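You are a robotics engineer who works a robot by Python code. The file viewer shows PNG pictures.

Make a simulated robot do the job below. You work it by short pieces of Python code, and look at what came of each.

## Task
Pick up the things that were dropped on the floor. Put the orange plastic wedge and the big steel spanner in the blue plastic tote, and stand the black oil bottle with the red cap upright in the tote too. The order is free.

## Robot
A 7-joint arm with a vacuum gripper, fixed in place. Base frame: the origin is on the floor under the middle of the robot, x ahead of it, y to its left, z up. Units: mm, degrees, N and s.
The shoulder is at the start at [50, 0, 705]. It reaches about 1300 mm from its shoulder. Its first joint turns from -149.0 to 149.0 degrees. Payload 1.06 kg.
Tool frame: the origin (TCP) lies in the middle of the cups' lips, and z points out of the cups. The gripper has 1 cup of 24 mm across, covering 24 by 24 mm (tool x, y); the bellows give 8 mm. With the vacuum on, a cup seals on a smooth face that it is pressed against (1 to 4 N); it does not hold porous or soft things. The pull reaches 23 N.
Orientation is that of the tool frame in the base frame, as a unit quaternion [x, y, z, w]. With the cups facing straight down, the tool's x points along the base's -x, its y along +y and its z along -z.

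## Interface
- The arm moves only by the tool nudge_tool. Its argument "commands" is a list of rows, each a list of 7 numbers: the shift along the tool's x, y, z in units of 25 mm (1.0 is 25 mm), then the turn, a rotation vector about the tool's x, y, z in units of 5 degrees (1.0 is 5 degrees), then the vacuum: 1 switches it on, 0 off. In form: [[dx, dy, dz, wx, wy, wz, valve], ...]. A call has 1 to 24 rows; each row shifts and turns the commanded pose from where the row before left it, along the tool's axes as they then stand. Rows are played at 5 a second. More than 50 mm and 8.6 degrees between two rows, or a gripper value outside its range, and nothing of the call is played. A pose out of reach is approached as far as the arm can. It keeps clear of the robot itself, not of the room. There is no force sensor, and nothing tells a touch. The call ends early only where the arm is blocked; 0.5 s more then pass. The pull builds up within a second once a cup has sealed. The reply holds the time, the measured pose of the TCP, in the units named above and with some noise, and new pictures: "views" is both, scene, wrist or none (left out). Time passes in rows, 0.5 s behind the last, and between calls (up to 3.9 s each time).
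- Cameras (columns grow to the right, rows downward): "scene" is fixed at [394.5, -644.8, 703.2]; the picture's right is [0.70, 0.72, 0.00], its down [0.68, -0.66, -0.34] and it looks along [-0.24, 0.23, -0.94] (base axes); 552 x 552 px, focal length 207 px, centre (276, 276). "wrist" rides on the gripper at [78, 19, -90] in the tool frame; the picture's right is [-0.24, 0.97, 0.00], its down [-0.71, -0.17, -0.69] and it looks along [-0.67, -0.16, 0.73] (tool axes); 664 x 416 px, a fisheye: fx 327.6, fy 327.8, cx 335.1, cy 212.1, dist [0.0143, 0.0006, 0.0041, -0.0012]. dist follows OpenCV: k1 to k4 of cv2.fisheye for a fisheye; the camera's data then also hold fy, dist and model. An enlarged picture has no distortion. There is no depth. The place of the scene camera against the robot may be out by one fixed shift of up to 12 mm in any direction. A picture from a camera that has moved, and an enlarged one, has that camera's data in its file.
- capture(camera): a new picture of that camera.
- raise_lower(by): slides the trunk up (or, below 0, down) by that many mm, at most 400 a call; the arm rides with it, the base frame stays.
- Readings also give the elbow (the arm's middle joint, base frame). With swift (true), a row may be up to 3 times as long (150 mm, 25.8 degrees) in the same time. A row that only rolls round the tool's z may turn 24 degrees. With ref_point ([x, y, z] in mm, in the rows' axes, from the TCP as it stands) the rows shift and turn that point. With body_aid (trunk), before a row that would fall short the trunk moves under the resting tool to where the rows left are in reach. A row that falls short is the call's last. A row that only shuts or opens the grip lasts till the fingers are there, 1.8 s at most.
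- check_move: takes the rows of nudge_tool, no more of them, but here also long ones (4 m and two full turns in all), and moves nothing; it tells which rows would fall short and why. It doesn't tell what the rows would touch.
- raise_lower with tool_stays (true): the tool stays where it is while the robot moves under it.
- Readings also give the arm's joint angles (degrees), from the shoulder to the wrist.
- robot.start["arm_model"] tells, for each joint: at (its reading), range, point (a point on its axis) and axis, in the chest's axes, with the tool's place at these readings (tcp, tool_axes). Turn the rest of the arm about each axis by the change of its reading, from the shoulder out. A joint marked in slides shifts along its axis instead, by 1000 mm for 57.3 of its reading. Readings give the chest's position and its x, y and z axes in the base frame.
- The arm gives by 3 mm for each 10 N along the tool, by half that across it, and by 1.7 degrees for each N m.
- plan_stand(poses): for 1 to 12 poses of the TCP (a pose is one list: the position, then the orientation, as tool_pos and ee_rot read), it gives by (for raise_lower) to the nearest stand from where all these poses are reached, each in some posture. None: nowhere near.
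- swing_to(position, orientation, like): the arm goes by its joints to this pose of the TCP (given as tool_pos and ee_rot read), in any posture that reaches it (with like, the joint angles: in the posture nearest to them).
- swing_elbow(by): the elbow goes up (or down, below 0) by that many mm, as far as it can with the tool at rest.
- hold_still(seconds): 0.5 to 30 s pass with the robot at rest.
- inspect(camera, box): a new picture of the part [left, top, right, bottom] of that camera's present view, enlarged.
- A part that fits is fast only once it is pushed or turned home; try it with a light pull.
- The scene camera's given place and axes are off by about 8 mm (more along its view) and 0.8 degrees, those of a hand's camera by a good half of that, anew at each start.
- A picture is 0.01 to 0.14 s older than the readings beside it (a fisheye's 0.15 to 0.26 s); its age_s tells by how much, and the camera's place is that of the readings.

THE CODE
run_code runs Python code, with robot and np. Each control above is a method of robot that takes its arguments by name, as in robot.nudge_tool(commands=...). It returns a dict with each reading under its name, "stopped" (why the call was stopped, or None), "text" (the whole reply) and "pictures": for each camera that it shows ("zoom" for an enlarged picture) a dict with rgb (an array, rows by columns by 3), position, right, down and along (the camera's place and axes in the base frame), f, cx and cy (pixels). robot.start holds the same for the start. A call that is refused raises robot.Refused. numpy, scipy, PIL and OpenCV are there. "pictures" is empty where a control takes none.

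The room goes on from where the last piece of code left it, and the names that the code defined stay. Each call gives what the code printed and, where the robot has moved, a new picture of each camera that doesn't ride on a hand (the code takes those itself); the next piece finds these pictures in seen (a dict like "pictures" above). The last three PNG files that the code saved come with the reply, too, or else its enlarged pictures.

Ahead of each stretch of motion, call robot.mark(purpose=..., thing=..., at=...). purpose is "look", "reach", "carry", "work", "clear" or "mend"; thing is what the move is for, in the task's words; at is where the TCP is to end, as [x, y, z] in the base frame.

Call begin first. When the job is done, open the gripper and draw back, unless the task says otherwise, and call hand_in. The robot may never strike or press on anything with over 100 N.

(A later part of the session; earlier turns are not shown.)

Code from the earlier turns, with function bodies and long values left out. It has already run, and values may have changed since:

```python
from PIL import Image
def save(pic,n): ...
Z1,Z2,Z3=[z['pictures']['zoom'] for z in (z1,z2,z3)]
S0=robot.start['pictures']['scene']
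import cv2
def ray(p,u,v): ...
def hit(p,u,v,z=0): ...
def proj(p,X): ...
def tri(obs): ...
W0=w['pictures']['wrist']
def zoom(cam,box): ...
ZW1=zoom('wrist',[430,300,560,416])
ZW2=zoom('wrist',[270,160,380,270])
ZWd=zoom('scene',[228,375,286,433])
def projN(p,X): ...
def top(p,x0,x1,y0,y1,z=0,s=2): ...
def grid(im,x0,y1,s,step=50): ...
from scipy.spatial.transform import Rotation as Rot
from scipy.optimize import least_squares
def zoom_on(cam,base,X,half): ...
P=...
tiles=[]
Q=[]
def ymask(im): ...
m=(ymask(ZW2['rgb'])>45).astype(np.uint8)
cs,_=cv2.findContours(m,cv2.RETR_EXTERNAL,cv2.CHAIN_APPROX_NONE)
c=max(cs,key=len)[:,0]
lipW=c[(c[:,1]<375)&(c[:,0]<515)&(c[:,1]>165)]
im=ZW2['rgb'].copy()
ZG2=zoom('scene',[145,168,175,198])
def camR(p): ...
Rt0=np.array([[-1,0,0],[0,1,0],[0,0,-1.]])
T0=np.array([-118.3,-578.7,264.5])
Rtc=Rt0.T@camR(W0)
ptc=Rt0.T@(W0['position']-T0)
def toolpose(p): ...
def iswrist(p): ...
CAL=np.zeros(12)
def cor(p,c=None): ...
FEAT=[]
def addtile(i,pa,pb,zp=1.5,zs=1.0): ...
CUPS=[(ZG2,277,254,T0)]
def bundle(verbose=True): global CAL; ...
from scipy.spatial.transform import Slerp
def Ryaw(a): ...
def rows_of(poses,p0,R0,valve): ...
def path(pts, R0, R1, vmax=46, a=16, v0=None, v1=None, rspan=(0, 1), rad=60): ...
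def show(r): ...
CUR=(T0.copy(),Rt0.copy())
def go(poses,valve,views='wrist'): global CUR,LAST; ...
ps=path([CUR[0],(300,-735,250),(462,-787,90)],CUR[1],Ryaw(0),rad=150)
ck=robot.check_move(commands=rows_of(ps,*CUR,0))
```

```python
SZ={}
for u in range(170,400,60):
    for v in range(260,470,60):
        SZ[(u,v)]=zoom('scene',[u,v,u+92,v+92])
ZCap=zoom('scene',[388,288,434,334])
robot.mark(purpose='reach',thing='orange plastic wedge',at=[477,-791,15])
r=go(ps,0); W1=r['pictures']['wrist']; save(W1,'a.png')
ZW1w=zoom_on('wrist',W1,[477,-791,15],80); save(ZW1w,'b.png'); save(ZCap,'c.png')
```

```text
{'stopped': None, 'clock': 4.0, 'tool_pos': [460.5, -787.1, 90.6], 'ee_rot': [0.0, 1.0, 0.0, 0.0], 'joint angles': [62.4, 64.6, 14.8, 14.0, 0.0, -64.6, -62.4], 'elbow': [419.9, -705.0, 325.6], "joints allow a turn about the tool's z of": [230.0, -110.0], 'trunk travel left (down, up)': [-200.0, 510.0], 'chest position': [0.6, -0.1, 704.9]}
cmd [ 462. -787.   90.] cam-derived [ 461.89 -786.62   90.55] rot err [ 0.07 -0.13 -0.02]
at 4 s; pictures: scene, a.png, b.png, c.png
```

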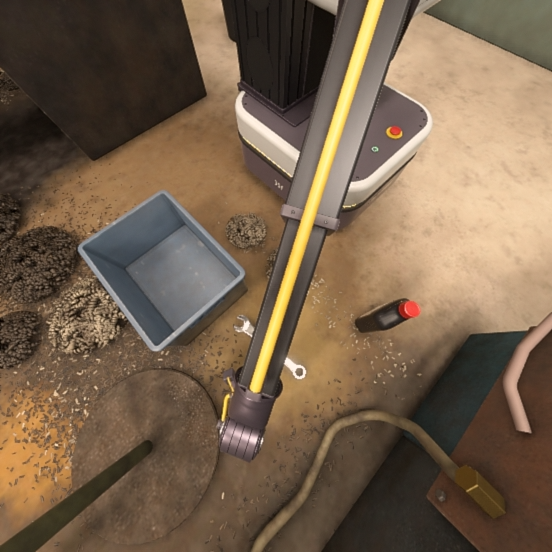

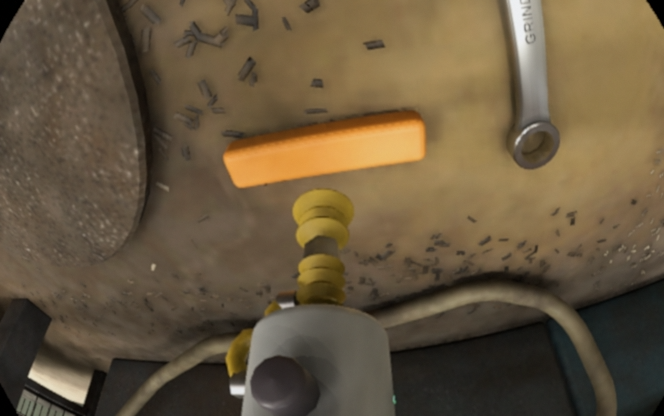

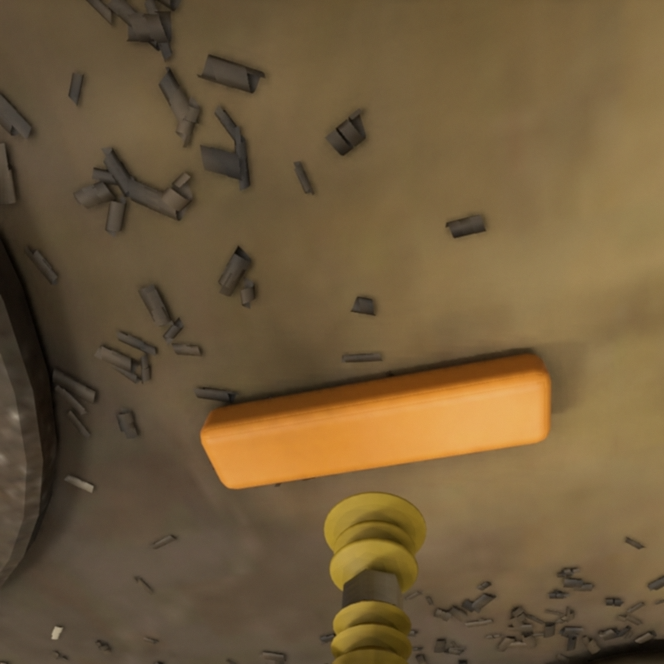

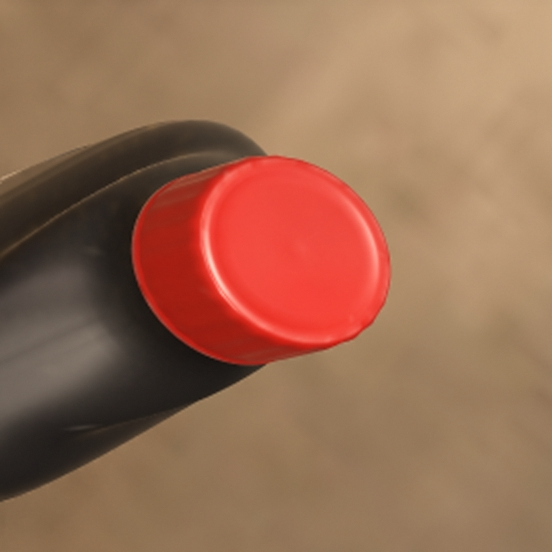

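```python
def best_sz(X):
    best=None
    for k,z in SZ.items():
        uv=projN(cor(z),np.array(X,float)); d=np.abs(uv-276).max()
        if best is None or d<best[0]: best=(d,z)
    return best[1]
def gray(im):
    g=cv2.cvtColor(im,cv2.COLOR_RGB2GRAY).astype(np.float32); return cv2.GaussianBlur(g,(0,0),1.2)-cv2.GaussianBlur(g,(0,0),12)
def match(pa,pb,xy,z=1.5,h=16,m=12,s=3):
    A=top(cor(pa),xy[0]-h,xy[0]+h,xy[1]-h,xy[1]+h,z,s); B=top(cor(pb),xy[0]-h-m,xy[0]+h+m,xy[1]-h-m,xy[1]+h+m,z,s)
    R=cv2.matchTemplate(gray(B),gray(A),cv2.TM_CCOEFF_NORMED); _,sc,_,(i,j)=cv2.minMaxLoc(R)
    d=np.array([i/s-m,-(j/s-m),0]); X=np.array([*xy,z],float)
    return sc,d,[(pa,*projN(cor(pa),X)),(pb,*projN(cor(pb),X+d))]
tiles=[]
for xy in [(418,-745),(437,-790),(425,-830),(385,-795),(385,-835),(395,-870),(440,-865),(570,-1000),(620,-720),(620,-660),(610,-600),(640,-800),(370,-820)]:
    try:
        zw=zoom_on('wrist',cor(W1),[*xy,0],35)
    except Exception as e: print(xy,e); continue
    sc,d,obs=match(best_sz([*xy,0]),zw,xy); print(xy,round(sc,2),d)
    if sc>0.65: FEAT.append((obs,1.5,1.0))
X=bundle()
ZW1w=zoom('wrist',[210,60,440,240]); save(ZW1w,'b.png')
ZW1s=zoom('wrist',[440,0,620,180]); save(ZW1s,'c.png')
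ims=[]
for p in (ZWd,ZW1w): ims.append(grid(top(cor(p),440,520,-870,-710,15,5),440,-710,5,10))
Image.fromarray(np.hstack(ims)).save('a.png')
```

```text
(418, -745) 0.94 [ 5.33 -3.33  0.  ]
(437, -790) 0.91 [ 4.67 -2.67  0.  ]
(425, -830) 0.78 [ 5.33 -1.67  0.  ]
(385, -795) 0.89 [ 6.33 -2.    0.  ]
(385, -835) 0.82 [ 6.   -1.33  0.  ]
(395, -870) 0.61 [ 6.   -0.33  0.  ]
(440, -865) 0.79 [ 4.67 -1.    0.  ]
(570, -1000) 0.94 [3.   1.33 0.  ]
(620, -720) 0.66 [ 1.33 -4.    0.  ]
(620, -660) 0.79 [ 1.   -5.33  0.  ]
(610, -600) 0.8 [ 1.   -6.67  0.  ]
(640, -800) 0.69 [ 1.   -2.33  0.  ]
(370, -820) 0.83 [ 6.67 -1.67  0.  ]
CAL [  3.52   4.09 -11.64  -0.74   0.09  -0.23   4.26  -2.45 -14.16   0.3
   0.05   0.27] lip 12.56341728837114 
sd [2.34 3.1  1.09 0.21 0.21 0.09 0.25 0.22 0.97 0.09 0.1  0.11] cost 17.052780704521087
[ -90.2 -485.3    1.5] [-0.1  0.1  0.1  0.  -0. ]
[ 484.3 -470.7    1.7] [ 0.   0.1  0.  -0.2  0.2]
[ 447.8 -498.4    1.3] [-0.  -0.1 -0.   0.2 -0.2]
[ 530.1 -425.6    1.6] [ 0.2 -0.2 -0.3 -0.2  0.1]
[ 398.9 -465.     1.7] [ 0.2 -0.  -0.1 -0.2  0.2]
[ 432.1 -355.2    1.4] [ 0.4 -0.6 -0.6  0.  -0.1]
[ 344.1 -462.6    1.3] [ 0.  -0.3 -0.1  0.3 -0.2]
[  -9.9 -683.5    3.8] [-0.6  0.2  0.4  0.  -0.1]
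[  23.2 -680.1    3.7] [-0.3  0.1  0.2  0.  -0.1]
[-129.6 -832.8    4.1] [ 0.2  0.  -0.1  0.   0. ]
[   40.2 -1238.      2.6] [-0.4 -0.2  0.2  0.  -0.2]
[   52.4 -1197.3     2.2] [-0.5 -0.3  0.3  0.1 -0.4]
[ 566.9 -355.3  226.5] [ 0.4 -0.6 -0.7 -0.1 -0. ]
[ 421.6 -747.2    1.5] [ 0.   0.3  0.1 -0.1  0. ]
[ 440.2 -792.3    1.5] [-0.2 -0.1  0.1  0.1 -0. ]
[ 428.5 -832.1    1.5] [ 0.3 -0.1 -0.2  0.  -0. ]
[ 388.8 -796.7    1.6] [ 0.8  0.2 -0.3 -0.2  0.1]
[ 388.5 -836.8    1.4] [ 0.7 -0.2 -0.4  0.  -0.1]
[ 443.1 -867.3    1.3] [ 0.2 -0.4 -0.2  0.3 -0.2]
[  573.7 -1003.3     1.2] [ 0.2 -0.2 -0.2  0.3 -0.3]
[ 623.8 -722.9    1.2] [-0.6  0.3  0.4  0.2 -0.3]
[ 624.  -662.9    1. ] [-0.7  0.5  0.6  0.2 -0.5]
[ 614.2 -602.8    0.8] [-0.7  0.7  0.7  0.2 -0.7]
[ 643.7 -802.9    1.2] [-0.5  0.   0.3  0.3 -0.3]
[ 373.9 -821.8    1.5] [ 0.9  0.2 -0.3 -0.1 -0. ]
[array([0.03, 0.42])] 0.17234635809004542
at 4 s; pictures: b.png, c.png, a.png
```

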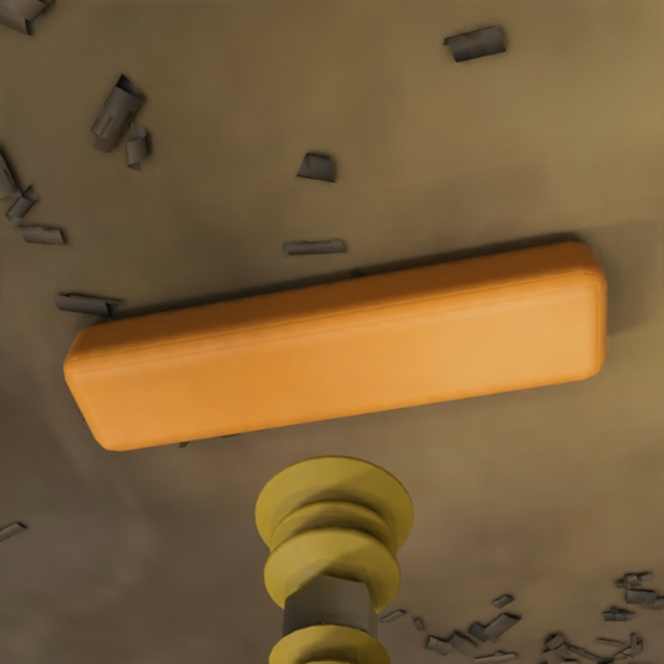

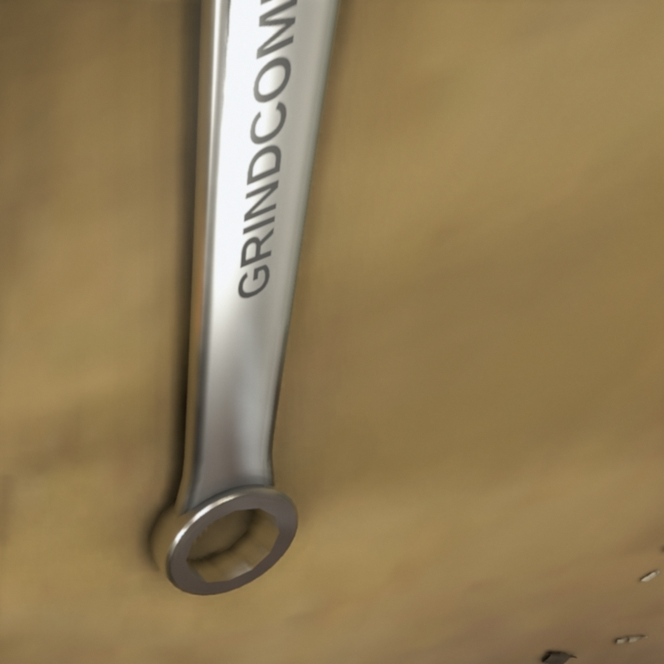

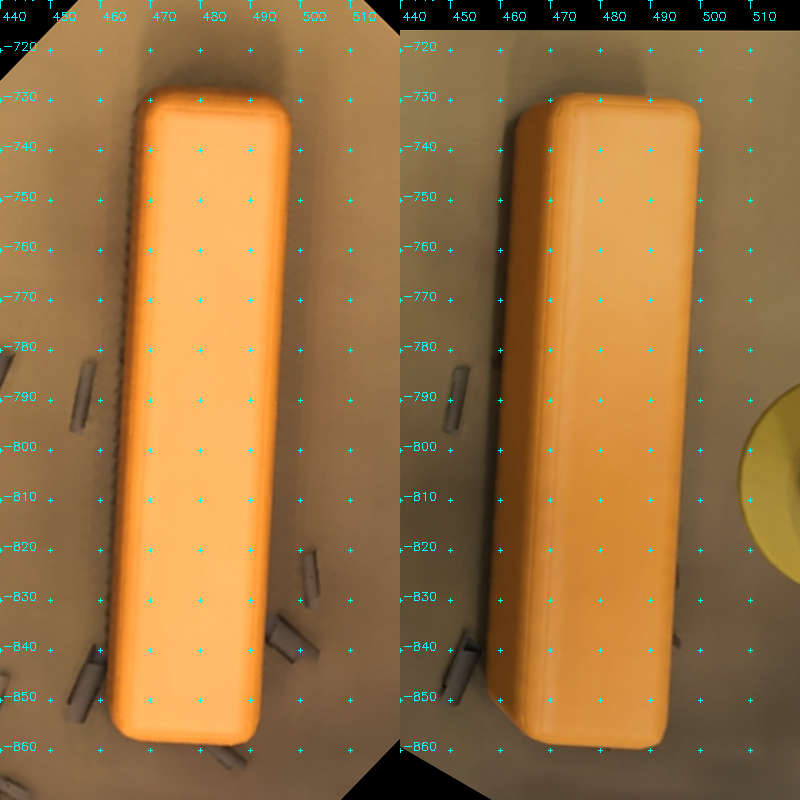

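```python
VIEW={}
def vkey(p): return tuple(np.round(p['position'],1))
def cor(p,c=None,V=None):
    c=CAL if c is None else c; V=VIEW if V is None else V
    w=iswrist(p); d=np.array(c[6:12] if w else c[:6])
    if w and vkey(p) in V: d=d+V[vkey(p)]
    R=camR(p); q=dict(p); q['position']=p['position']+R@d[:3]; R2=R@Rot.from_rotvec(np.radians(d[3:6])).as_matrix()
    q['right'],q['down'],q['along']=R2.T; return q
def bundle(verbose=False):
    global CAL,VIEW,LIP
    keys=sorted({vkey(o[0]) for f in FEAT for o in f[0] if iswrist(o[0])}); nv=len(keys)
    X0=[hit(cor(obs[0][0]),obs[0][1],obs[0][2],zp) for obs,zp,zs in FEAT]
    lip=lipW[::25].astype(float)
    def res(x,split=False):
        c=x[:12]; rl=x[12]; vv=x[13:13+6*nv].reshape(-1,6); V=dict(zip(keys,vv)); X=x[13+6*nv:].reshape(-1,3); r=[]
        r+=list(c[:3]/[7,7,10])+list(c[3:6]/0.7)+list(c[6:9]/[4,4,7])+list(c[9:12]/0.45)+[(rl-12.2)/0.5]+list((vv/[.4,.4,.4,.08,.08,.08]).ravel())
        fr=[]; cache={}
        def C(p):
            if id(p) not in cache: cache[id(p)]=cor(p,c,V)
            return cache[id(p)]
        for (obs,zp,zs),Xi in zip(FEAT,X):
            e=[]
            for p,u,v in obs:
                q=C(p); d=np.linalg.norm(Xi-q['position']); al=(Xi-q['position'])@q['along']
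                sc=(al if p.get('model')!='fisheye' else d)/p['f']
                e+=list((projN(q,Xi)-[u,v])*sc/(0.2+0.0005*d))
            e.append((Xi[2]-zp)/zs); fr.append(np.array(e)); r+=e
        cr=[]
        for p,u,v,T in CUPS:
            q=C(p); al=(T-q['position'])@q['along']; e=(projN(q,T)-[u,v])*al/p['f']/0.7; cr.append(e); r+=list(e)
        q=cor(ZW2,c,{}); T,R=toolpose(ZW2); lr=[]
        for u,v in lip:
            h=hit(q,u,v,T[2]+0.3); lr.append((np.linalg.norm(h[:2]-T[:2])-rl)/0.3)
        r+=lr
        return (fr,cr,lr) if split else np.array(r)
    s=least_squares(res,np.r_[CAL,12.3,np.ravel([VIEW.get(k,np.zeros(6)) for k in keys]),np.ravel(X0)],loss='soft_l1',f_scale=2)
    CAL=s.x[:12]; LIP=s.x[12]; VIEW=dict(zip(keys,s.x[13:13+6*nv].reshape(-1,6))); X=s.x[13+6*nv:].reshape(-1,3); fr,cr,lr=res(s.x,True)
    sd=np.sqrt(np.diag(np.linalg.inv(s.jac.T@s.jac)))
    print('CAL',CAL,'lip',s.x[12],'\nsd',sd[:13],'cost',s.cost,'\n',list(VIEW.values()),cr)
    if verbose:
        for Xi,e in zip(X,fr): print(np.round(Xi,1),np.round(e,1))
    return X
X=bundle()
def omask(im):
    im=im.astype(float); return ((im[...,0]-im[...,2])/(im[...,0]+10)>0.56)&(im[...,0]>1.33*im[...,1])&(im[...,0]>105)
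sil=[];ims=[]
for p in (ZWd,ZW1w):
    m=cv2.morphologyEx(omask(p['rgb']).astype(np.uint8),cv2.MORPH_OPEN,np.ones((3,3),np.uint8))
    c=max(cv2.findContours(m,cv2.RETR_EXTERNAL,cv2.CHAIN_APPROX_NONE)[0],key=len); h=cv2.convexHull(c)
    m2=np.zeros_like(m); cv2.fillPoly(m2,[h],1); c=max(cv2.findContours(m2,cv2.RETR_EXTERNAL,cv2.CHAIN_APPROX_NONE)[0],key=len)[:,0]
    im=p['rgb'].copy(); im[c[:,1],c[:,0]]=[0,0,255]; ims.append(im[:552]); sil.append((p,c[::10]))
Image.fromarray(np.hstack(ims)).save('a.png')
from scipy.spatial import ConvexHull
def wres(x):
    cx,cy,a,L,W,H0,H1,r=x; a=np.radians(a); e1=np.array([np.cos(a),np.sin(a),0]); e2=np.array([-e1[1],e1[0],0]); out=[]
    V=np.array([[cx,cy,0]+s*(L/2-r)*e1+t*(W/2-r)*e2+[0,0,z] for s in(-1,1) for t in(-1,1) for z in (r,(H0 if s<0 else H1)-r)])
    for p,c in sil:
        q=cor(p)
        for u,v in c:
            o,d=ray(q,u,v); b1=np.cross(d,[0,1,0]); b1/=np.linalg.norm(b1); b2=np.cross(d,b1)
            P2=np.stack([(V-o)@b1,(V-o)@b2],1); hv=P2[ConvexHull(P2).vertices]; A=hv; B=np.roll(hv,-1,0)
            t=np.clip(-(A*(B-A)).sum(1)/((B-A)**2).sum(1),0,1); out.append(np.linalg.norm(A+t[:,None]*(B-A),axis=1).min()-r)
    return np.array(out)
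s=least_squares(wres,[479,-793,87,128,30,20,20,4],loss='soft_l1',f_scale=0.3); print(s.x,np.std(s.fun))
```

```text
CAL [  2.85   0.81 -11.82  -0.92   0.12  -0.33   4.12  -2.35 -15.42   0.35
   0.14   0.18] lip 12.69694064809054 
sd [2.08 2.08 1.18 0.15 0.19 0.08 0.27 0.31 0.84 0.13 0.11 0.12 0.12] cost 14.634739889728102 
 [array([ 0.01,  0.08,  0.45,  0.01, -0.05,  0.05]), array([ 0.01,  0.27, -0.55, -0.03,  0.05, -0.04])] [array([0.59, 1.27])]
[ 480.16 -793.34   86.98  131.77   30.85   23.38   23.43    9.17] 0.27623034001936075
at 4 s; pictures: a.png
```

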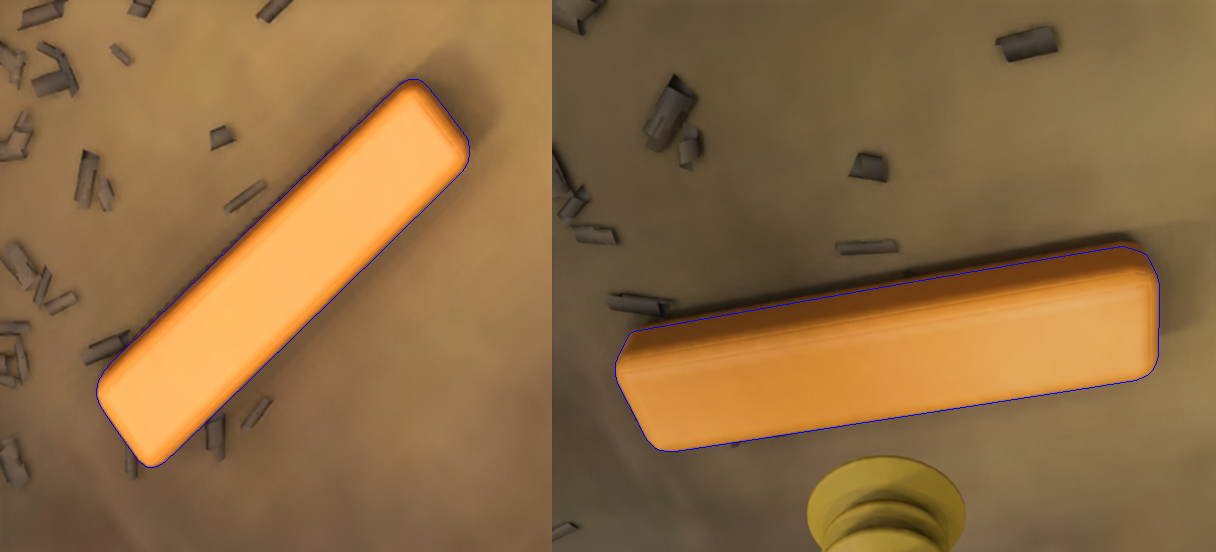

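```python
s=least_squares(lambda x:wres(np.r_[x,4.5]),[479,-793,87,128,30,20,20],loss='soft_l1',f_scale=0.3); print(s.x,np.std(s.fun))
G=np.array([480,-793.5,17.5])
ps=path([CUR[0],(480,-793.5,55),G],CUR[1],Ryaw(0),vmax=24,a=8,v0=10,v1=4,rad=25)
print([np.round(p) for p,_ in ps])
val=[0]*(len(ps)-2)+[1,1]
r=go(ps,val); W2=r['pictures']['wrist']; print(r['text'])
Z=zoom('wrist',[230,120,430,300]); save(W2,'a.png'); save(Z,'b.png')
```

```text
[ 480.8  -793.29   86.83  130.06   28.86   20.96   20.48] 0.573145028647825
[array([ 466., -788.,   82.]), array([ 473., -791.,   68.]), array([ 478., -793.,   49.]), array([ 480., -793.,   31.]), array([ 480., -794.,   21.]), array([ 480., -794.,   18.])]
{'stopped': None, 'clock': 5.4, 'tool_pos': [478.7, -795.1, 21.7], 'ee_rot': [0.0, 1.0, 0.0, 0.0], 'joint angles': [61.6, 61.4, 16.1, 15.4, 0.0, -61.5, -61.5], 'elbow': [438.0, -715.8, 261.2], "joints allow a turn about the tool's z of": [230.0, -110.0], 'trunk travel left (down, up)': [-200.0, 510.0], 'chest position': [0.3, 0.4, 705.2]}
cmd [ 480.  -793.5   17.5] cam-derived [ 480.26 -794.05   21.55] rot err [ 0.02 -0.12 -0.07]
clock: 5.4
tool_pos: [478.7, -795.1, 21.7]
ee_rot: [0.0, 1.0, 0.0, 0.0]
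joint angles: [61.6, 61.4, 16.1, 15.4, 0.0, -61.5, -61.5]
elbow: [438.0, -715.8, 261.2]
joints allow a turn about the tool's z of: [230.0, -110.0]
trunk travel left (down, up): [-200.0, 510.0]
chest position: [0.3, 0.4, 705.2]
chest axes: [[1.0, 0.0, 0.0004], [0.0, 1.0, -0.0007], [-0.0004, 0.0007, 1.0]]
at 5 s; pictures: scene, a.png, b.png
```

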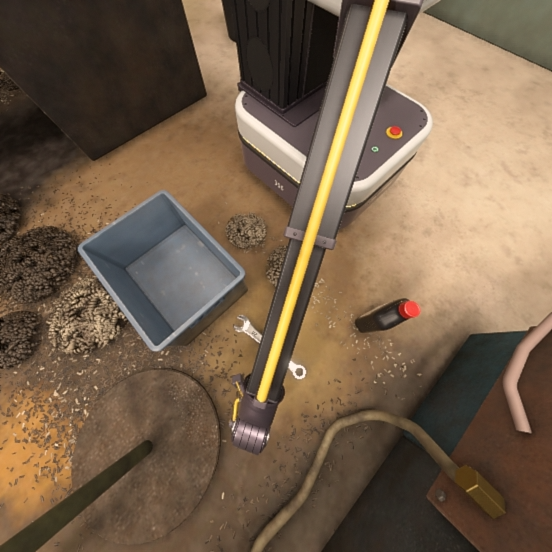

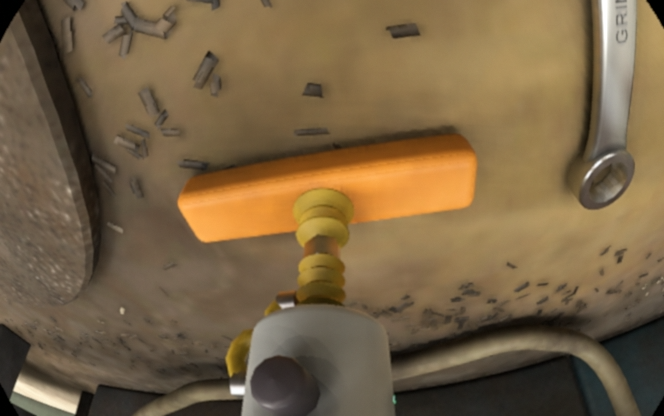

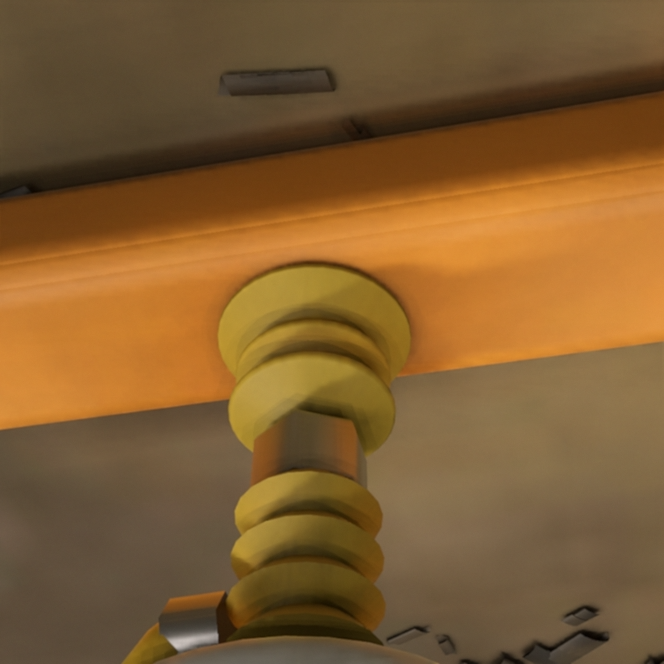

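```python
Z=zoom('wrist',[170,70,490,300])
im=grid(top(cor(Z),440,520,-870,-710,21.5,5),440,-710,5,10)
T,R=toolpose(Z); cv2.circle(im,(int((T[0]-440)*5),int((-710-T[1])*5)),60,(255,0,0),1)
Image.fromarray(im).save('a.png')
print('rim',tri([(cor(Z3),36,215),(cor(W0),13,153)]))
Image.fromarray(np.vstack([grid(top(cor(Z3),-220,250,-900,-540,175,2),-220,-540,2,50)])).save('b.png')
Image.fromarray(np.vstack([grid(top(cor(Z3),-220,250,-900,-540,4,2),-220,-540,2,50)])).save('c.png')
```

```text
rim (array([-182.76, -867.46,  176.4 ]), [array([0.7, 0.2]), array([-0.5,  0.1])])
at 5 s; pictures: a.png, b.png, c.png
```

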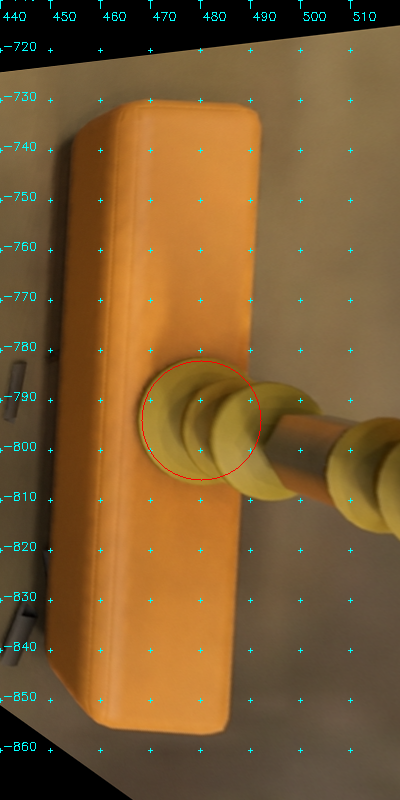

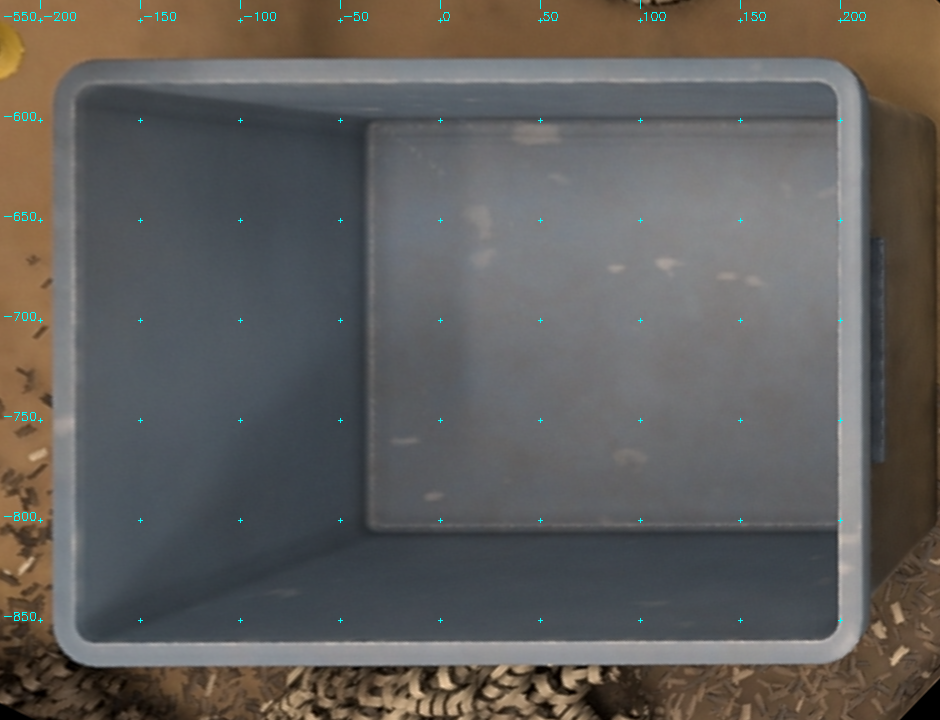

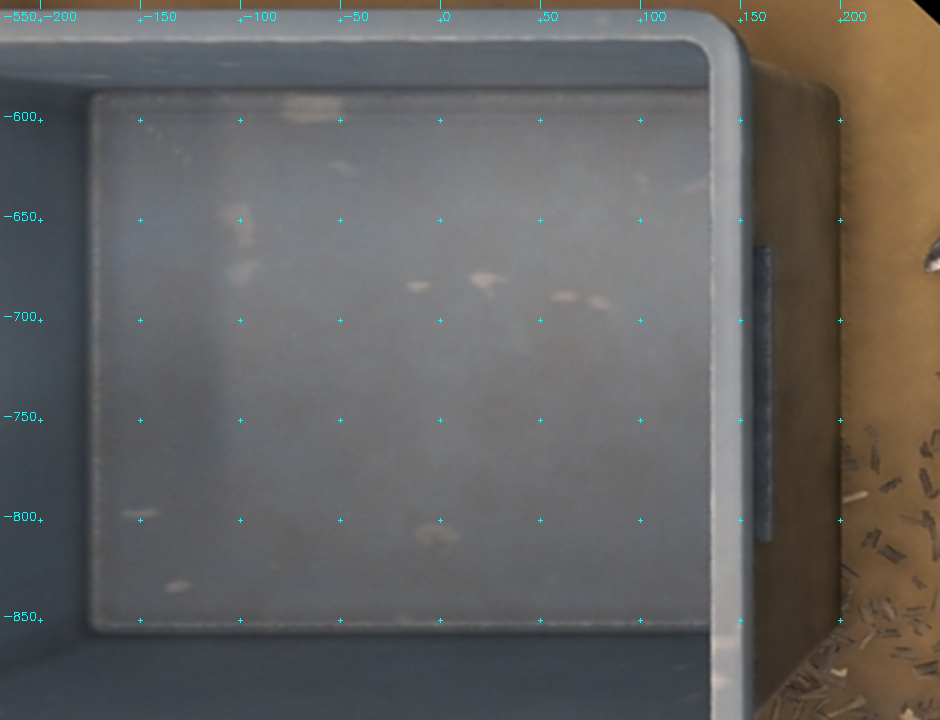

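```python
for xy in [(421,-747),(440,-792),(428,-832),(443,-867),(454,-790),(405,-835),(573,-1003),(623,-722),(624,-662),(643,-803),(480,-905)]:
    try: zw=zoom_on('wrist',cor(W2),[*xy,0],30)
    except Exception as e: print(xy,e); continue
    h=8 if xy==(454,-790) else 14
    sc,d,obs=match(best_sz([*xy,0]),zw,xy,h=h,m=8); print(xy,round(sc,2),d)
    if sc>0.65: FEAT.append((obs,1.5,1.0))
X=bundle(True)
ZW2w=Z
ims=[]
for zz in (21.5,17):
  for p in (ZWd,ZW1w,ZW2w): ims.append(grid(top(cor(p),445,510,-870,-710,zz,4),445,-710,4,10))
Image.fromarray(np.hstack(ims)).save('a.png'); save(ZW2w,'b.png')
```

```text
(421, -747) 0.92 [-3.33 -1.    0.  ]
(440, -792) 0.91 [-3.67 -0.    0.  ]
(428, -832) 0.73 [-3.67  0.67  0.  ]
(443, -867) 0.76 [-4.  1.  0.]
(454, -790) 0.91 [-4.33 -0.    0.  ]
(405, -835) 0.79 [-3.33 -0.    0.  ]
(573, -1003) 0.94 [-4.33  0.67  0.  ]
(623, -722) 0.56 [-6.   -1.67  0.  ]
(624, -662) 0.69 [-6.67 -2.67  0.  ]
(643, -803) 0.27 [-4.67 -7.    0.  ]
(480, -905) 0.64 [-5.67  1.    0.  ]
CAL [  1.98   1.18 -10.08  -0.86   0.09  -0.23   4.21  -1.96 -15.83   0.52
   0.1    0.26] lip 12.729633971782132 
sd [2.01 2.08 1.12 0.15 0.18 0.08 0.24 0.29 0.77 0.12 0.09 0.11 0.12] cost 25.03644695389564 
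 [array([-0.02,  0.08,  0.5 , -0.02, -0.06,  0.07]), array([-0.26, -0.41, -1.27,  0.07, -0.  , -0.05]), array([ 0.27,  1.15,  0.19, -0.07,  0.06, -0.01])] [array([0.53, 1.67])]
[ -91.4 -484.9    1.5] [ 0.4 -0.3 -0.3 -0.   0. ]
[ 481.8 -470.8    1.6] [-0.2  0.2  0.3 -0.   0.1]
[ 445.4 -498.5    1. ] [-0.1 -0.1  0.1  0.3 -0.5]
[ 527.6 -425.8    1.4] [ 0.2 -0.2 -0.3  0.  -0.1]
[ 396.5 -465.1    1.8] [ 0.2 -0.1 -0.2 -0.2  0.3]
[ 429.7 -355.5    1.4] [ 0.7 -1.  -1.1  0.  -0.1]
[ 341.9 -462.6    1.1] [ 0.2 -0.4 -0.3  0.2 -0.4]
[ -11.4 -683.2    4. ] [-1.   0.4  0.7 -0.1 -0. ]
[  21.6 -679.8    3.9] [-0.5  0.2  0.4 -0.  -0. ]
[-131.3 -832.5    4.3] [-0.   0.1  0.  -0.   0.1]
[   38.  -1237.9     2.1] [-0.2 -0.1  0.1  0.1 -0.4]
[   50.2 -1197.2     1.7] [-0.5 -0.2  0.3  0.1 -0.7]
[ 564.2 -355.6  226. ] [ 0.1 -0.2 -0.2 -0.  -0. ]
[ 419.1 -746.7    1.7] [ 0.3  0.1 -0.1 -0.1  0.2]
[ 437.9 -792.2    1.5] [-0.2  0.1  0.1 -0.  -0. ]
[ 426.1 -832.2    1.7] [ 0.4  0.2 -0.1 -0.2  0.2]
[ 386.2 -796.7    1.6] [ 1.   0.1 -0.4 -0.2  0.1]
[ 385.8 -837.1    1.4] [ 0.5 -0.1 -0.2  0.  -0.1]
[ 440.8 -867.5    1.4] [-0.  -0.1 -0.   0.1 -0.1]
[  571.6 -1003.3     1.4] [ 0.5 -0.  -0.3  0.  -0.1]
[ 621.7 -722.2    1.4] [-0.3  0.3  0.2 -0.1 -0.1]
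[ 621.7 -662.1    1.2] [-0.3  0.4  0.3 -0.  -0.3]
[ 611.8 -601.9    1.1] [-0.2  0.4  0.3 -0.1 -0.4]
[ 641.7 -802.5    1.2] [-0.2 -0.   0.1  0.1 -0.3]
[ 371.1 -822.     1.5] [ 0.8  0.3 -0.3 -0.2  0. ]
[ 418.9 -747.4    1.3] [-0.3  0.2  0.2  0.  -0.2]
[ 437.7 -792.     1.4] [ 0.  -0.3 -0.1  0.1 -0.1]
[ 425.6 -831.9    1.2] [ 0.1 -0.5 -0.1  0.3 -0.3]
[ 440.5 -867.     1.1] [-0.2 -0.4 -0.   0.3 -0.4]
[ 451.4 -790.1    1. ] [-0.3 -0.7 -0.1  0.4 -0.5]
[ 402.6 -835.1    1.7] [-0.6  0.   0.3 -0.   0.2]
[  569.9 -1002.6     1.8] [-0.3  0.   0.2 -0.1  0.3]
[ 621.6 -662.9    0.8] [-0.3  0.2  0.2  0.1 -0.7]
at 5 s; pictures: a.png, b.png
```

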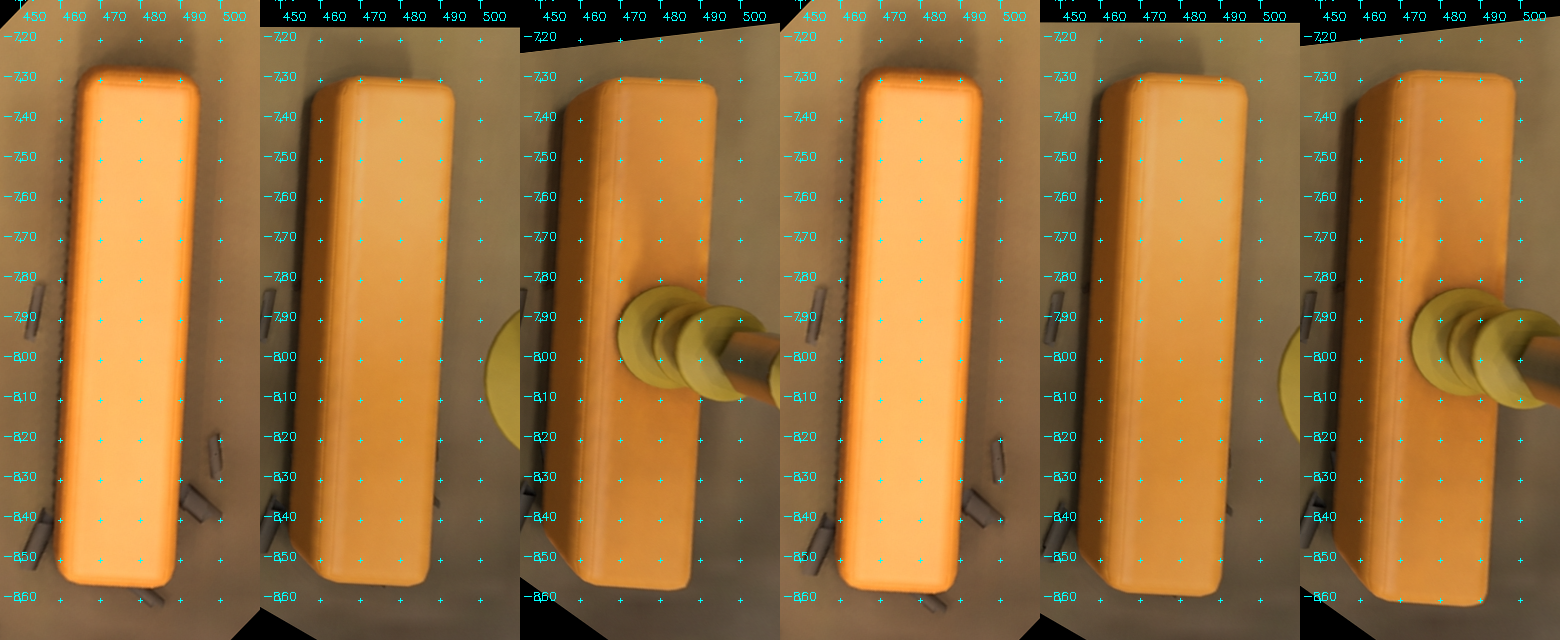

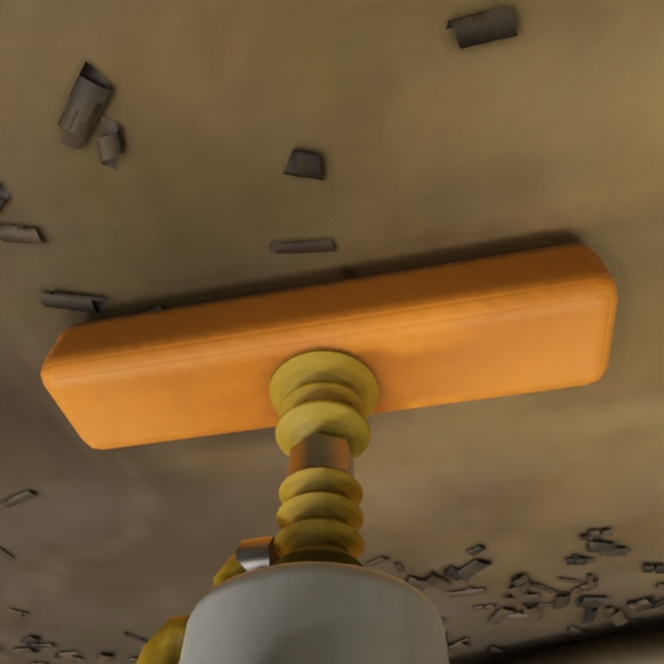

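```python
W2b=robot.capture(camera='wrist')['pictures']['wrist']
print(W1['age_s'],W2['age_s'],W2b['age_s'],W2['position'],W2b['position'],ZW2w['position'],W1['position'],ZW1w['position'])
for a,b,n in [(W1,ZW1w,'W1'),(W2,ZW2w,'W2'),(W2,W2b,'W2b')]:
    for xy in [(419,-747),(438,-792)]:
        sc,d,_=match(a,b,xy,h=12,m=6,s=8); print(n,xy,round(sc,2),d)
Zl=zoom('wrist',[270,160,380,270])
m=(ymask(Zl['rgb'])>45)&(Zl['rgb'][...,1]>0.85*Zl['rgb'][...,0])
im=Zl['rgb'].copy(); im[lipW[:,1],lipW[:,0]]=[255,0,0]; Image.fromarray(im).save('a.png')
print(robot.start['arm_model']['at'])
```

```text
0.243 0.236 0.236 [ 402.4 -774.8  111.2] [ 402.4 -774.8  111.2] [ 402.4 -774.8  111.2] [ 384.  -767.5  180.2] [ 384.  -767.5  180.2]
W1 (419, -747) 0.41 [0.38 0.38 0.  ]
W1 (438, -792) 0.74 [0.38 0.62 0.  ]
W2 (419, -747) 0.4 [ 6. -6.  0.]
W2 (438, -792) 0.79 [0.25 0.5  0.  ]
W2b (419, -747) 0.98 [ 0. -0.  0.]
W2b (438, -792) 0.98 [ 0. -0.  0.]
[106.27, 67.68, 5.35, 4.48, 0.0, -67.67, -106.26]
at 5 s; pictures: a.png
```

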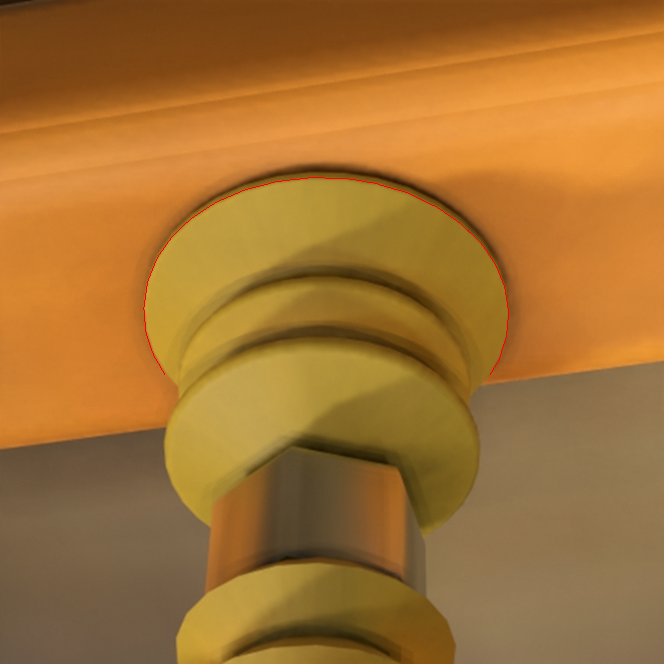

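```python
LAG={vkey(W1):np.array([0.7,-0.2,-0.7]),vkey(W2):np.array([0,0,-1.])}
VR={vkey(W1):camR(W1),vkey(W2):camR(W2)}
def bundle(verbose=False,sp=.4,sr=.08,sl=4.,slip=0.5):
    global CAL,VIEW,LIP
    keys=sorted({vkey(o[0]) for f in FEAT for o in f[0] if iswrist(o[0])}); nv=len(keys)
    X0=[hit(cor(obs[0][0]),obs[0][1],obs[0][2],zp) for obs,zp,zs in FEAT]
    lip=lipW[::25].astype(float)
    def mk(vv):
        V={}
        for k,v in zip(keys,vv):
            d=v[:6].copy()
            if k in LAG: d[:3]-=v[6]*VR[k].T@LAG[k]
            V[k]=d
        return V
    def res(x,split=False):
        c=x[:12]; rl=x[12]; vv=x[13:13+7*nv].reshape(-1,7); V=mk(vv); X=x[13+7*nv:].reshape(-1,3); r=[]
        r+=list(c[:3]/[7,7,10])+list(c[3:6]/0.7)+list(c[6:9]/[4,4,7])+list(c[9:12]/0.45)+[(rl-12.2)/slip]+list((vv/[sp,sp,sp,sr,sr,sr,sl]).ravel())
        fr=[]; cache={}
        def C(p):
            if id(p) not in cache: cache[id(p)]=cor(p,c,V)
            return cache[id(p)]
        for (obs,zp,zs),Xi in zip(FEAT,X):
            e=[]
            for p,u,v in obs:
                q=C(p); d=np.linalg.norm(Xi-q['position']); al=(Xi-q['position'])@q['along']
                sc=(al if p.get('model')!='fisheye' else d)/p['f']
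                e+=list((projN(q,Xi)-[u,v])*sc/(0.2+0.0005*d))
            e.append((Xi[2]-zp)/zs); fr.append(np.array(e)); r+=e
        cr=[]
        for p,u,v,T in CUPS:
            q=C(p); al=(T-q['position'])@q['along']; e=(projN(q,T)-[u,v])*al/p['f']/0.7; cr.append(e); r+=list(e)
        q=cor(ZW2,c,{}); T,R=toolpose(ZW2); lr=[]
        for u,v in lip:
            h=hit(q,u,v,T[2]+0.3); lr.append((np.linalg.norm(h[:2]-T[:2])-rl)/0.3)
        r+=lr
        return (fr,cr,lr) if split else np.array(r)
    s=least_squares(res,np.r_[CAL,12.3,np.zeros(7*nv),np.ravel(X0)],loss='soft_l1',f_scale=2)
    vv=s.x[13:13+7*nv].reshape(-1,7)
    CAL=s.x[:12]; LIP=s.x[12]; VIEW=mk(vv); X=s.x[13+7*nv:].reshape(-1,3); fr,cr,lr=res(s.x,True)
    sd=np.sqrt(np.diag(np.linalg.inv(s.jac.T@s.jac)))
    print('CAL',CAL,'lip',s.x[12],'\nsd',sd[:13],'cost',s.cost,'\n',keys,'\n',vv,cr)
    if verbose:
        for Xi,e in zip(X,fr): print(np.round(Xi,1),np.round(e,1))
    return X
X=bundle()
ims=[]
for zz in (21.5,19):
  for p in (ZWd,ZW1w,ZW2w): ims.append(grid(top(cor(p),445,510,-870,-710,zz,4),445,-710,4,10))
Image.fromarray(np.hstack(ims)).save('a.png')
```

```text
CAL [ -1.28   0.12 -10.54  -0.97   0.38  -0.31   4.09  -2.36 -12.74   0.36
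   0.12   0.24] lip 12.462483686344276 
sd [2.04 2.05 1.01 0.15 0.18 0.08 0.23 0.28 0.87 0.12 0.09 0.11 0.12] cost 10.684217058553802 
 [(np.float64(-196.0), np.float64(-559.5), np.float64(354.3)), (np.float64(384.0), np.float64(-767.5), np.float64(180.2)), (np.float64(402.4), np.float64(-774.8), np.float64(111.2))] 
 [[ 0.11  0.04  0.05 -0.02 -0.02  0.01  0.  ]
 [-0.32  0.02 -0.05  0.01 -0.02 -0.02  4.44]
 [ 0.33 -0.   -0.04  0.01  0.06  0.02  3.17]] [array([ 0.48, -0.11])]
at 5 s; pictures: a.png
```

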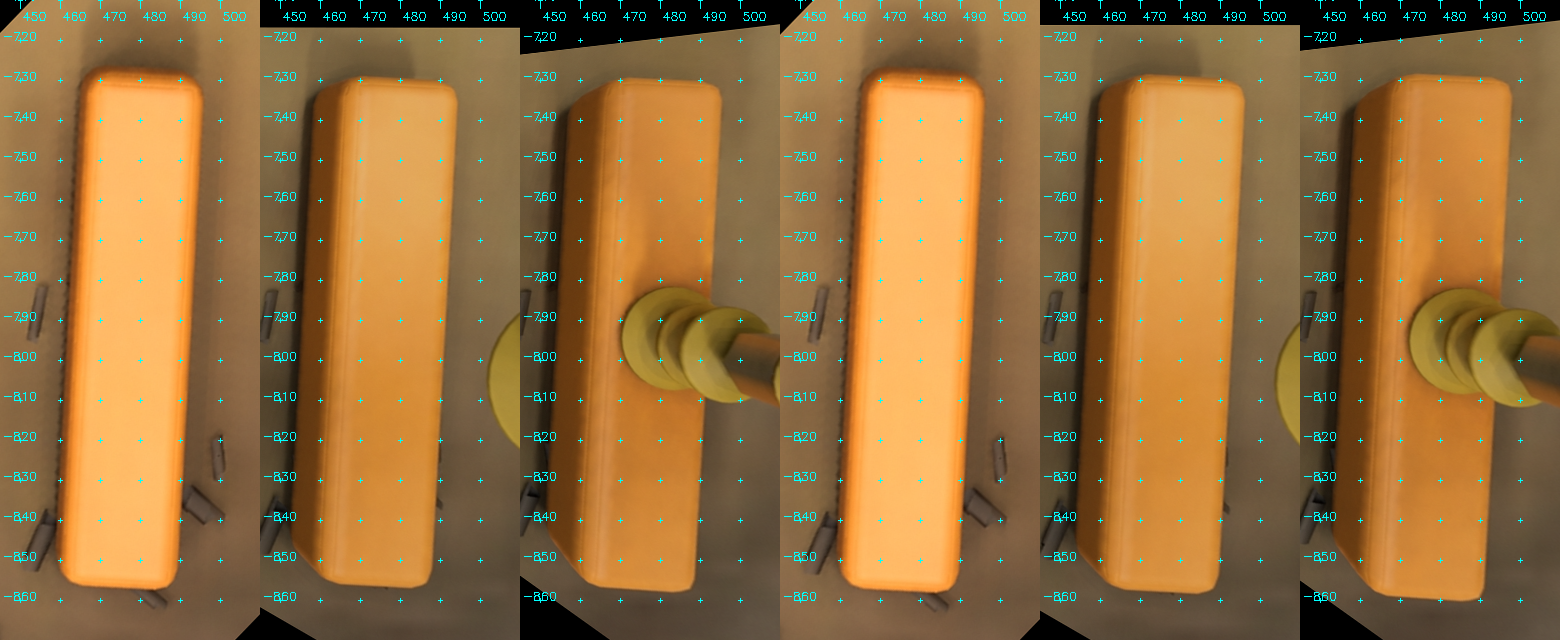

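```python
r=robot.hold_still(seconds=0.6); show(r)
W3=robot.capture(camera='wrist')['pictures']['wrist']; print(toolpose(W3)[0])
ZW3w=zoom('wrist',[170,70,490,300]); Zl=zoom('wrist',[270,160,380,270])
im=Zl['rgb'].copy(); im[lipW[:,1],lipW[:,0]]=[255,0,0]; Image.fromarray(im).save('a.png')
for xy in [(419,-747),(438,-792),(426,-832),(441,-867),(452,-790),(403,-835),(571,-1003),(621,-662),(477,-905)]:
    zw=zoom_on('wrist',cor(W3),[*xy,0],30)
    h=8 if xy==(452,-790) else 14
    sc,d,obs=match(best_sz([*xy,0]),zw,xy,h=h,m=8,s=4); print(xy,round(sc,2),d)
    if sc>0.65: FEAT.append((obs,1.5,1.0))
X=bundle()
ims=[]
for zz in (21.5,):
  for p in (ZWd,ZW1w,ZW2w,ZW3w): ims.append(grid(top(cor(p),445,510,-870,-710,zz,4),445,-710,4,10))
Image.fromarray(np.hstack(ims)).save('b.png')
```

```text
{'stopped': None, 'clock': 6.0, 'tool_pos': [480.3, -794.8, 20.8], 'ee_rot': [0.0, 1.0, 0.0, 0.0], 'joint angles': [61.6, 61.4, 16.1, 15.4, 0.0, -61.4, -61.5], 'elbow': [438.0, -715.8, 261.2], 'trunk travel left (down, up)': [-200.0, 510.0], 'chest position': [0.4, 0.4, 704.9]}
[ 480.69 -795.3    20.99]
(419, -747) 0.88 [ 0.5 -1.5  0. ]
(438, -792) 0.87 [ 0.25 -1.25  0.  ]
(426, -832) 0.7 [ 0.25 -1.    0.  ]
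(441, -867) 0.7 [ 0. -1.  0.]
(452, -790) 0.88 [ 0.   -0.75  0.  ]
(403, -835) 0.76 [ 0.25 -1.5   0.  ]
(571, -1003) 0.94 [ 0.75 -2.    0.  ]
(621, -662) 0.61 [-0.5 -2.   0. ]
(477, -905) 0.59 [-0.75 -1.5   0.  ]
CAL [ -1.31   0.31 -10.78  -0.98   0.38  -0.28   4.14  -2.36 -12.79   0.36
   0.09   0.26] lip 12.467269729611077 
sd [1.96 2.05 0.94 0.14 0.17 0.07 0.21 0.26 0.7  0.11 0.08 0.11 0.11] cost 13.149427835843802 
 [(np.float64(-196.0), np.float64(-559.5), np.float64(354.3)), (np.float64(384.0), np.float64(-767.5), np.float64(180.2)), (np.float64(402.4), np.float64(-774.8), np.float64(111.2)), (np.float64(402.8), np.float64(-776.0), np.float64(110.6))] 
 [[ 0.11  0.06  0.05 -0.02 -0.02  0.01  0.  ]
 [-0.56  0.1  -0.06  0.   -0.04 -0.03  4.29]
 [ 0.1   0.07  0.03  0.    0.04  0.01  3.29]
 [ 0.41 -0.18 -0.06  0.02  0.04  0.01 -0.  ]] [array([ 0.46, -0.11])]
at 6 s; pictures: scene, a.png, b.png
```

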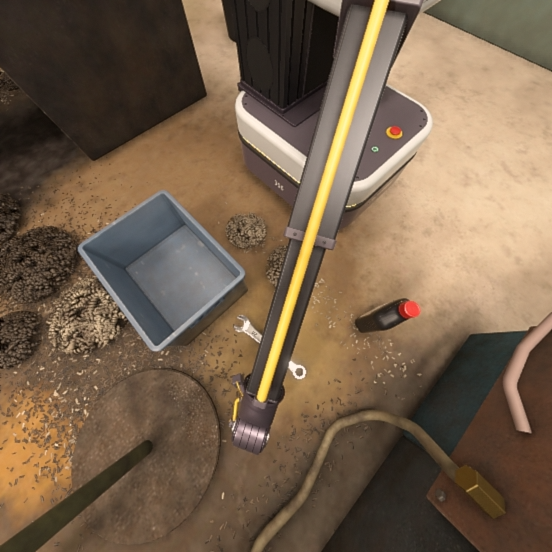

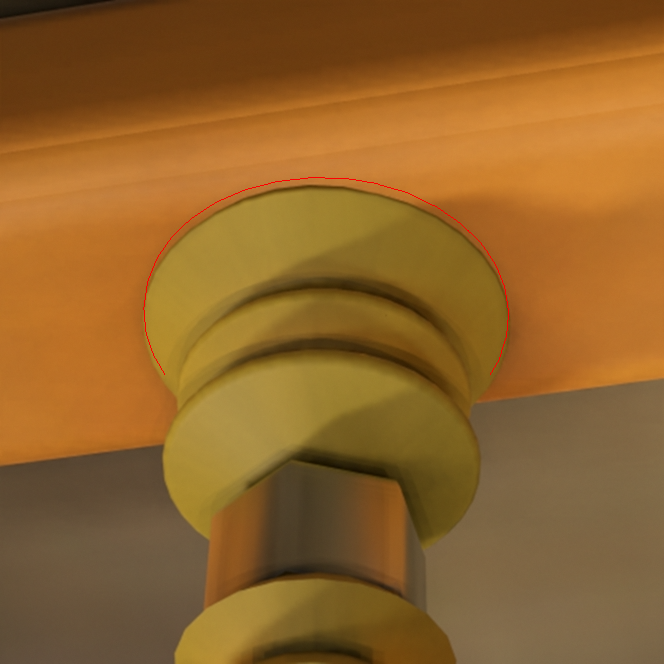

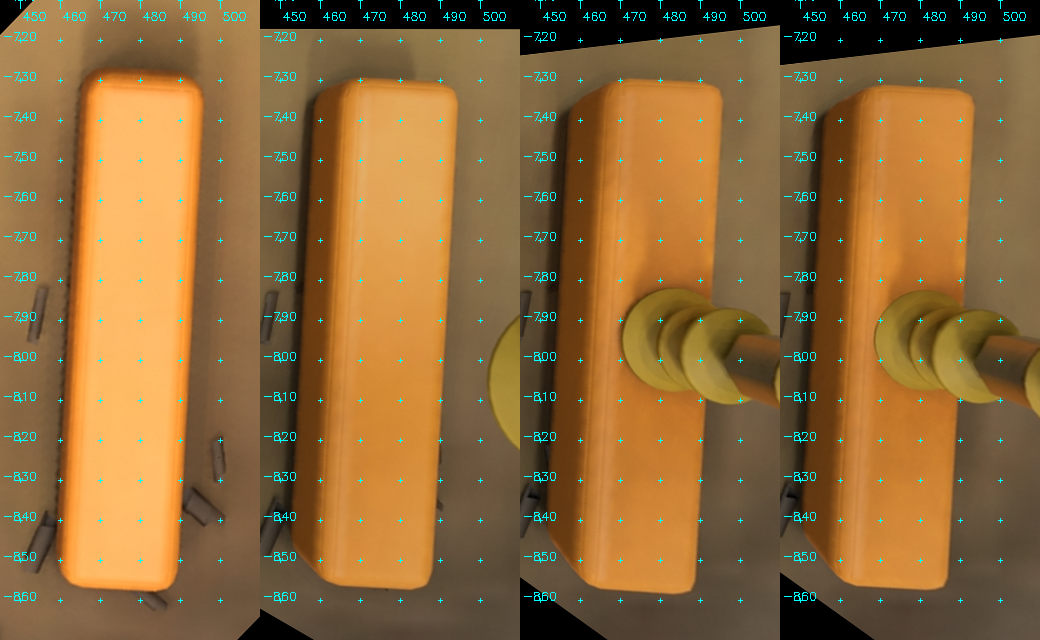

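```python
robot.mark(purpose='carry',thing='orange plastic wedge',at=[110,-680,25])
ps=path([CUR[0],(480,-793.5,50),(465,-789,95)],CUR[1],Ryaw(0),vmax=30,a=10,v0=8,v1=14,rad=25)
print([np.round(p) for p,_ in ps])
r=go(ps,1); W4=r['pictures']['wrist']; save(W4,'a.png')
```

```text
[array([ 480., -794.,   24.]), array([ 479., -793.,   40.]), array([ 475., -792.,   64.]), array([ 469., -790.,   84.]), array([ 465., -789.,   95.])]
{'stopped': None, 'clock': 7.4, 'tool_pos': [465.1, -789.7, 96.4], 'ee_rot': [0.0, 1.0, 0.001, 0.0], 'joint angles': [62.3, 65.0, 14.8, 14.1, 0.0, -65.1, -62.3], 'elbow': [421.1, -708.4, 330.0], "joints allow a turn about the tool's z of": [230.0, -110.0], 'trunk travel left (down, up)': [-200.0, 510.0], 'chest position': [0.6, -0.1, 704.9]}
cmd [ 465. -789.   95.] cam-derived [ 465.37 -789.52   94.93] rot err [ 0.09 -0.12 -0.05]
at 7 s; pictures: scene, a.png
```

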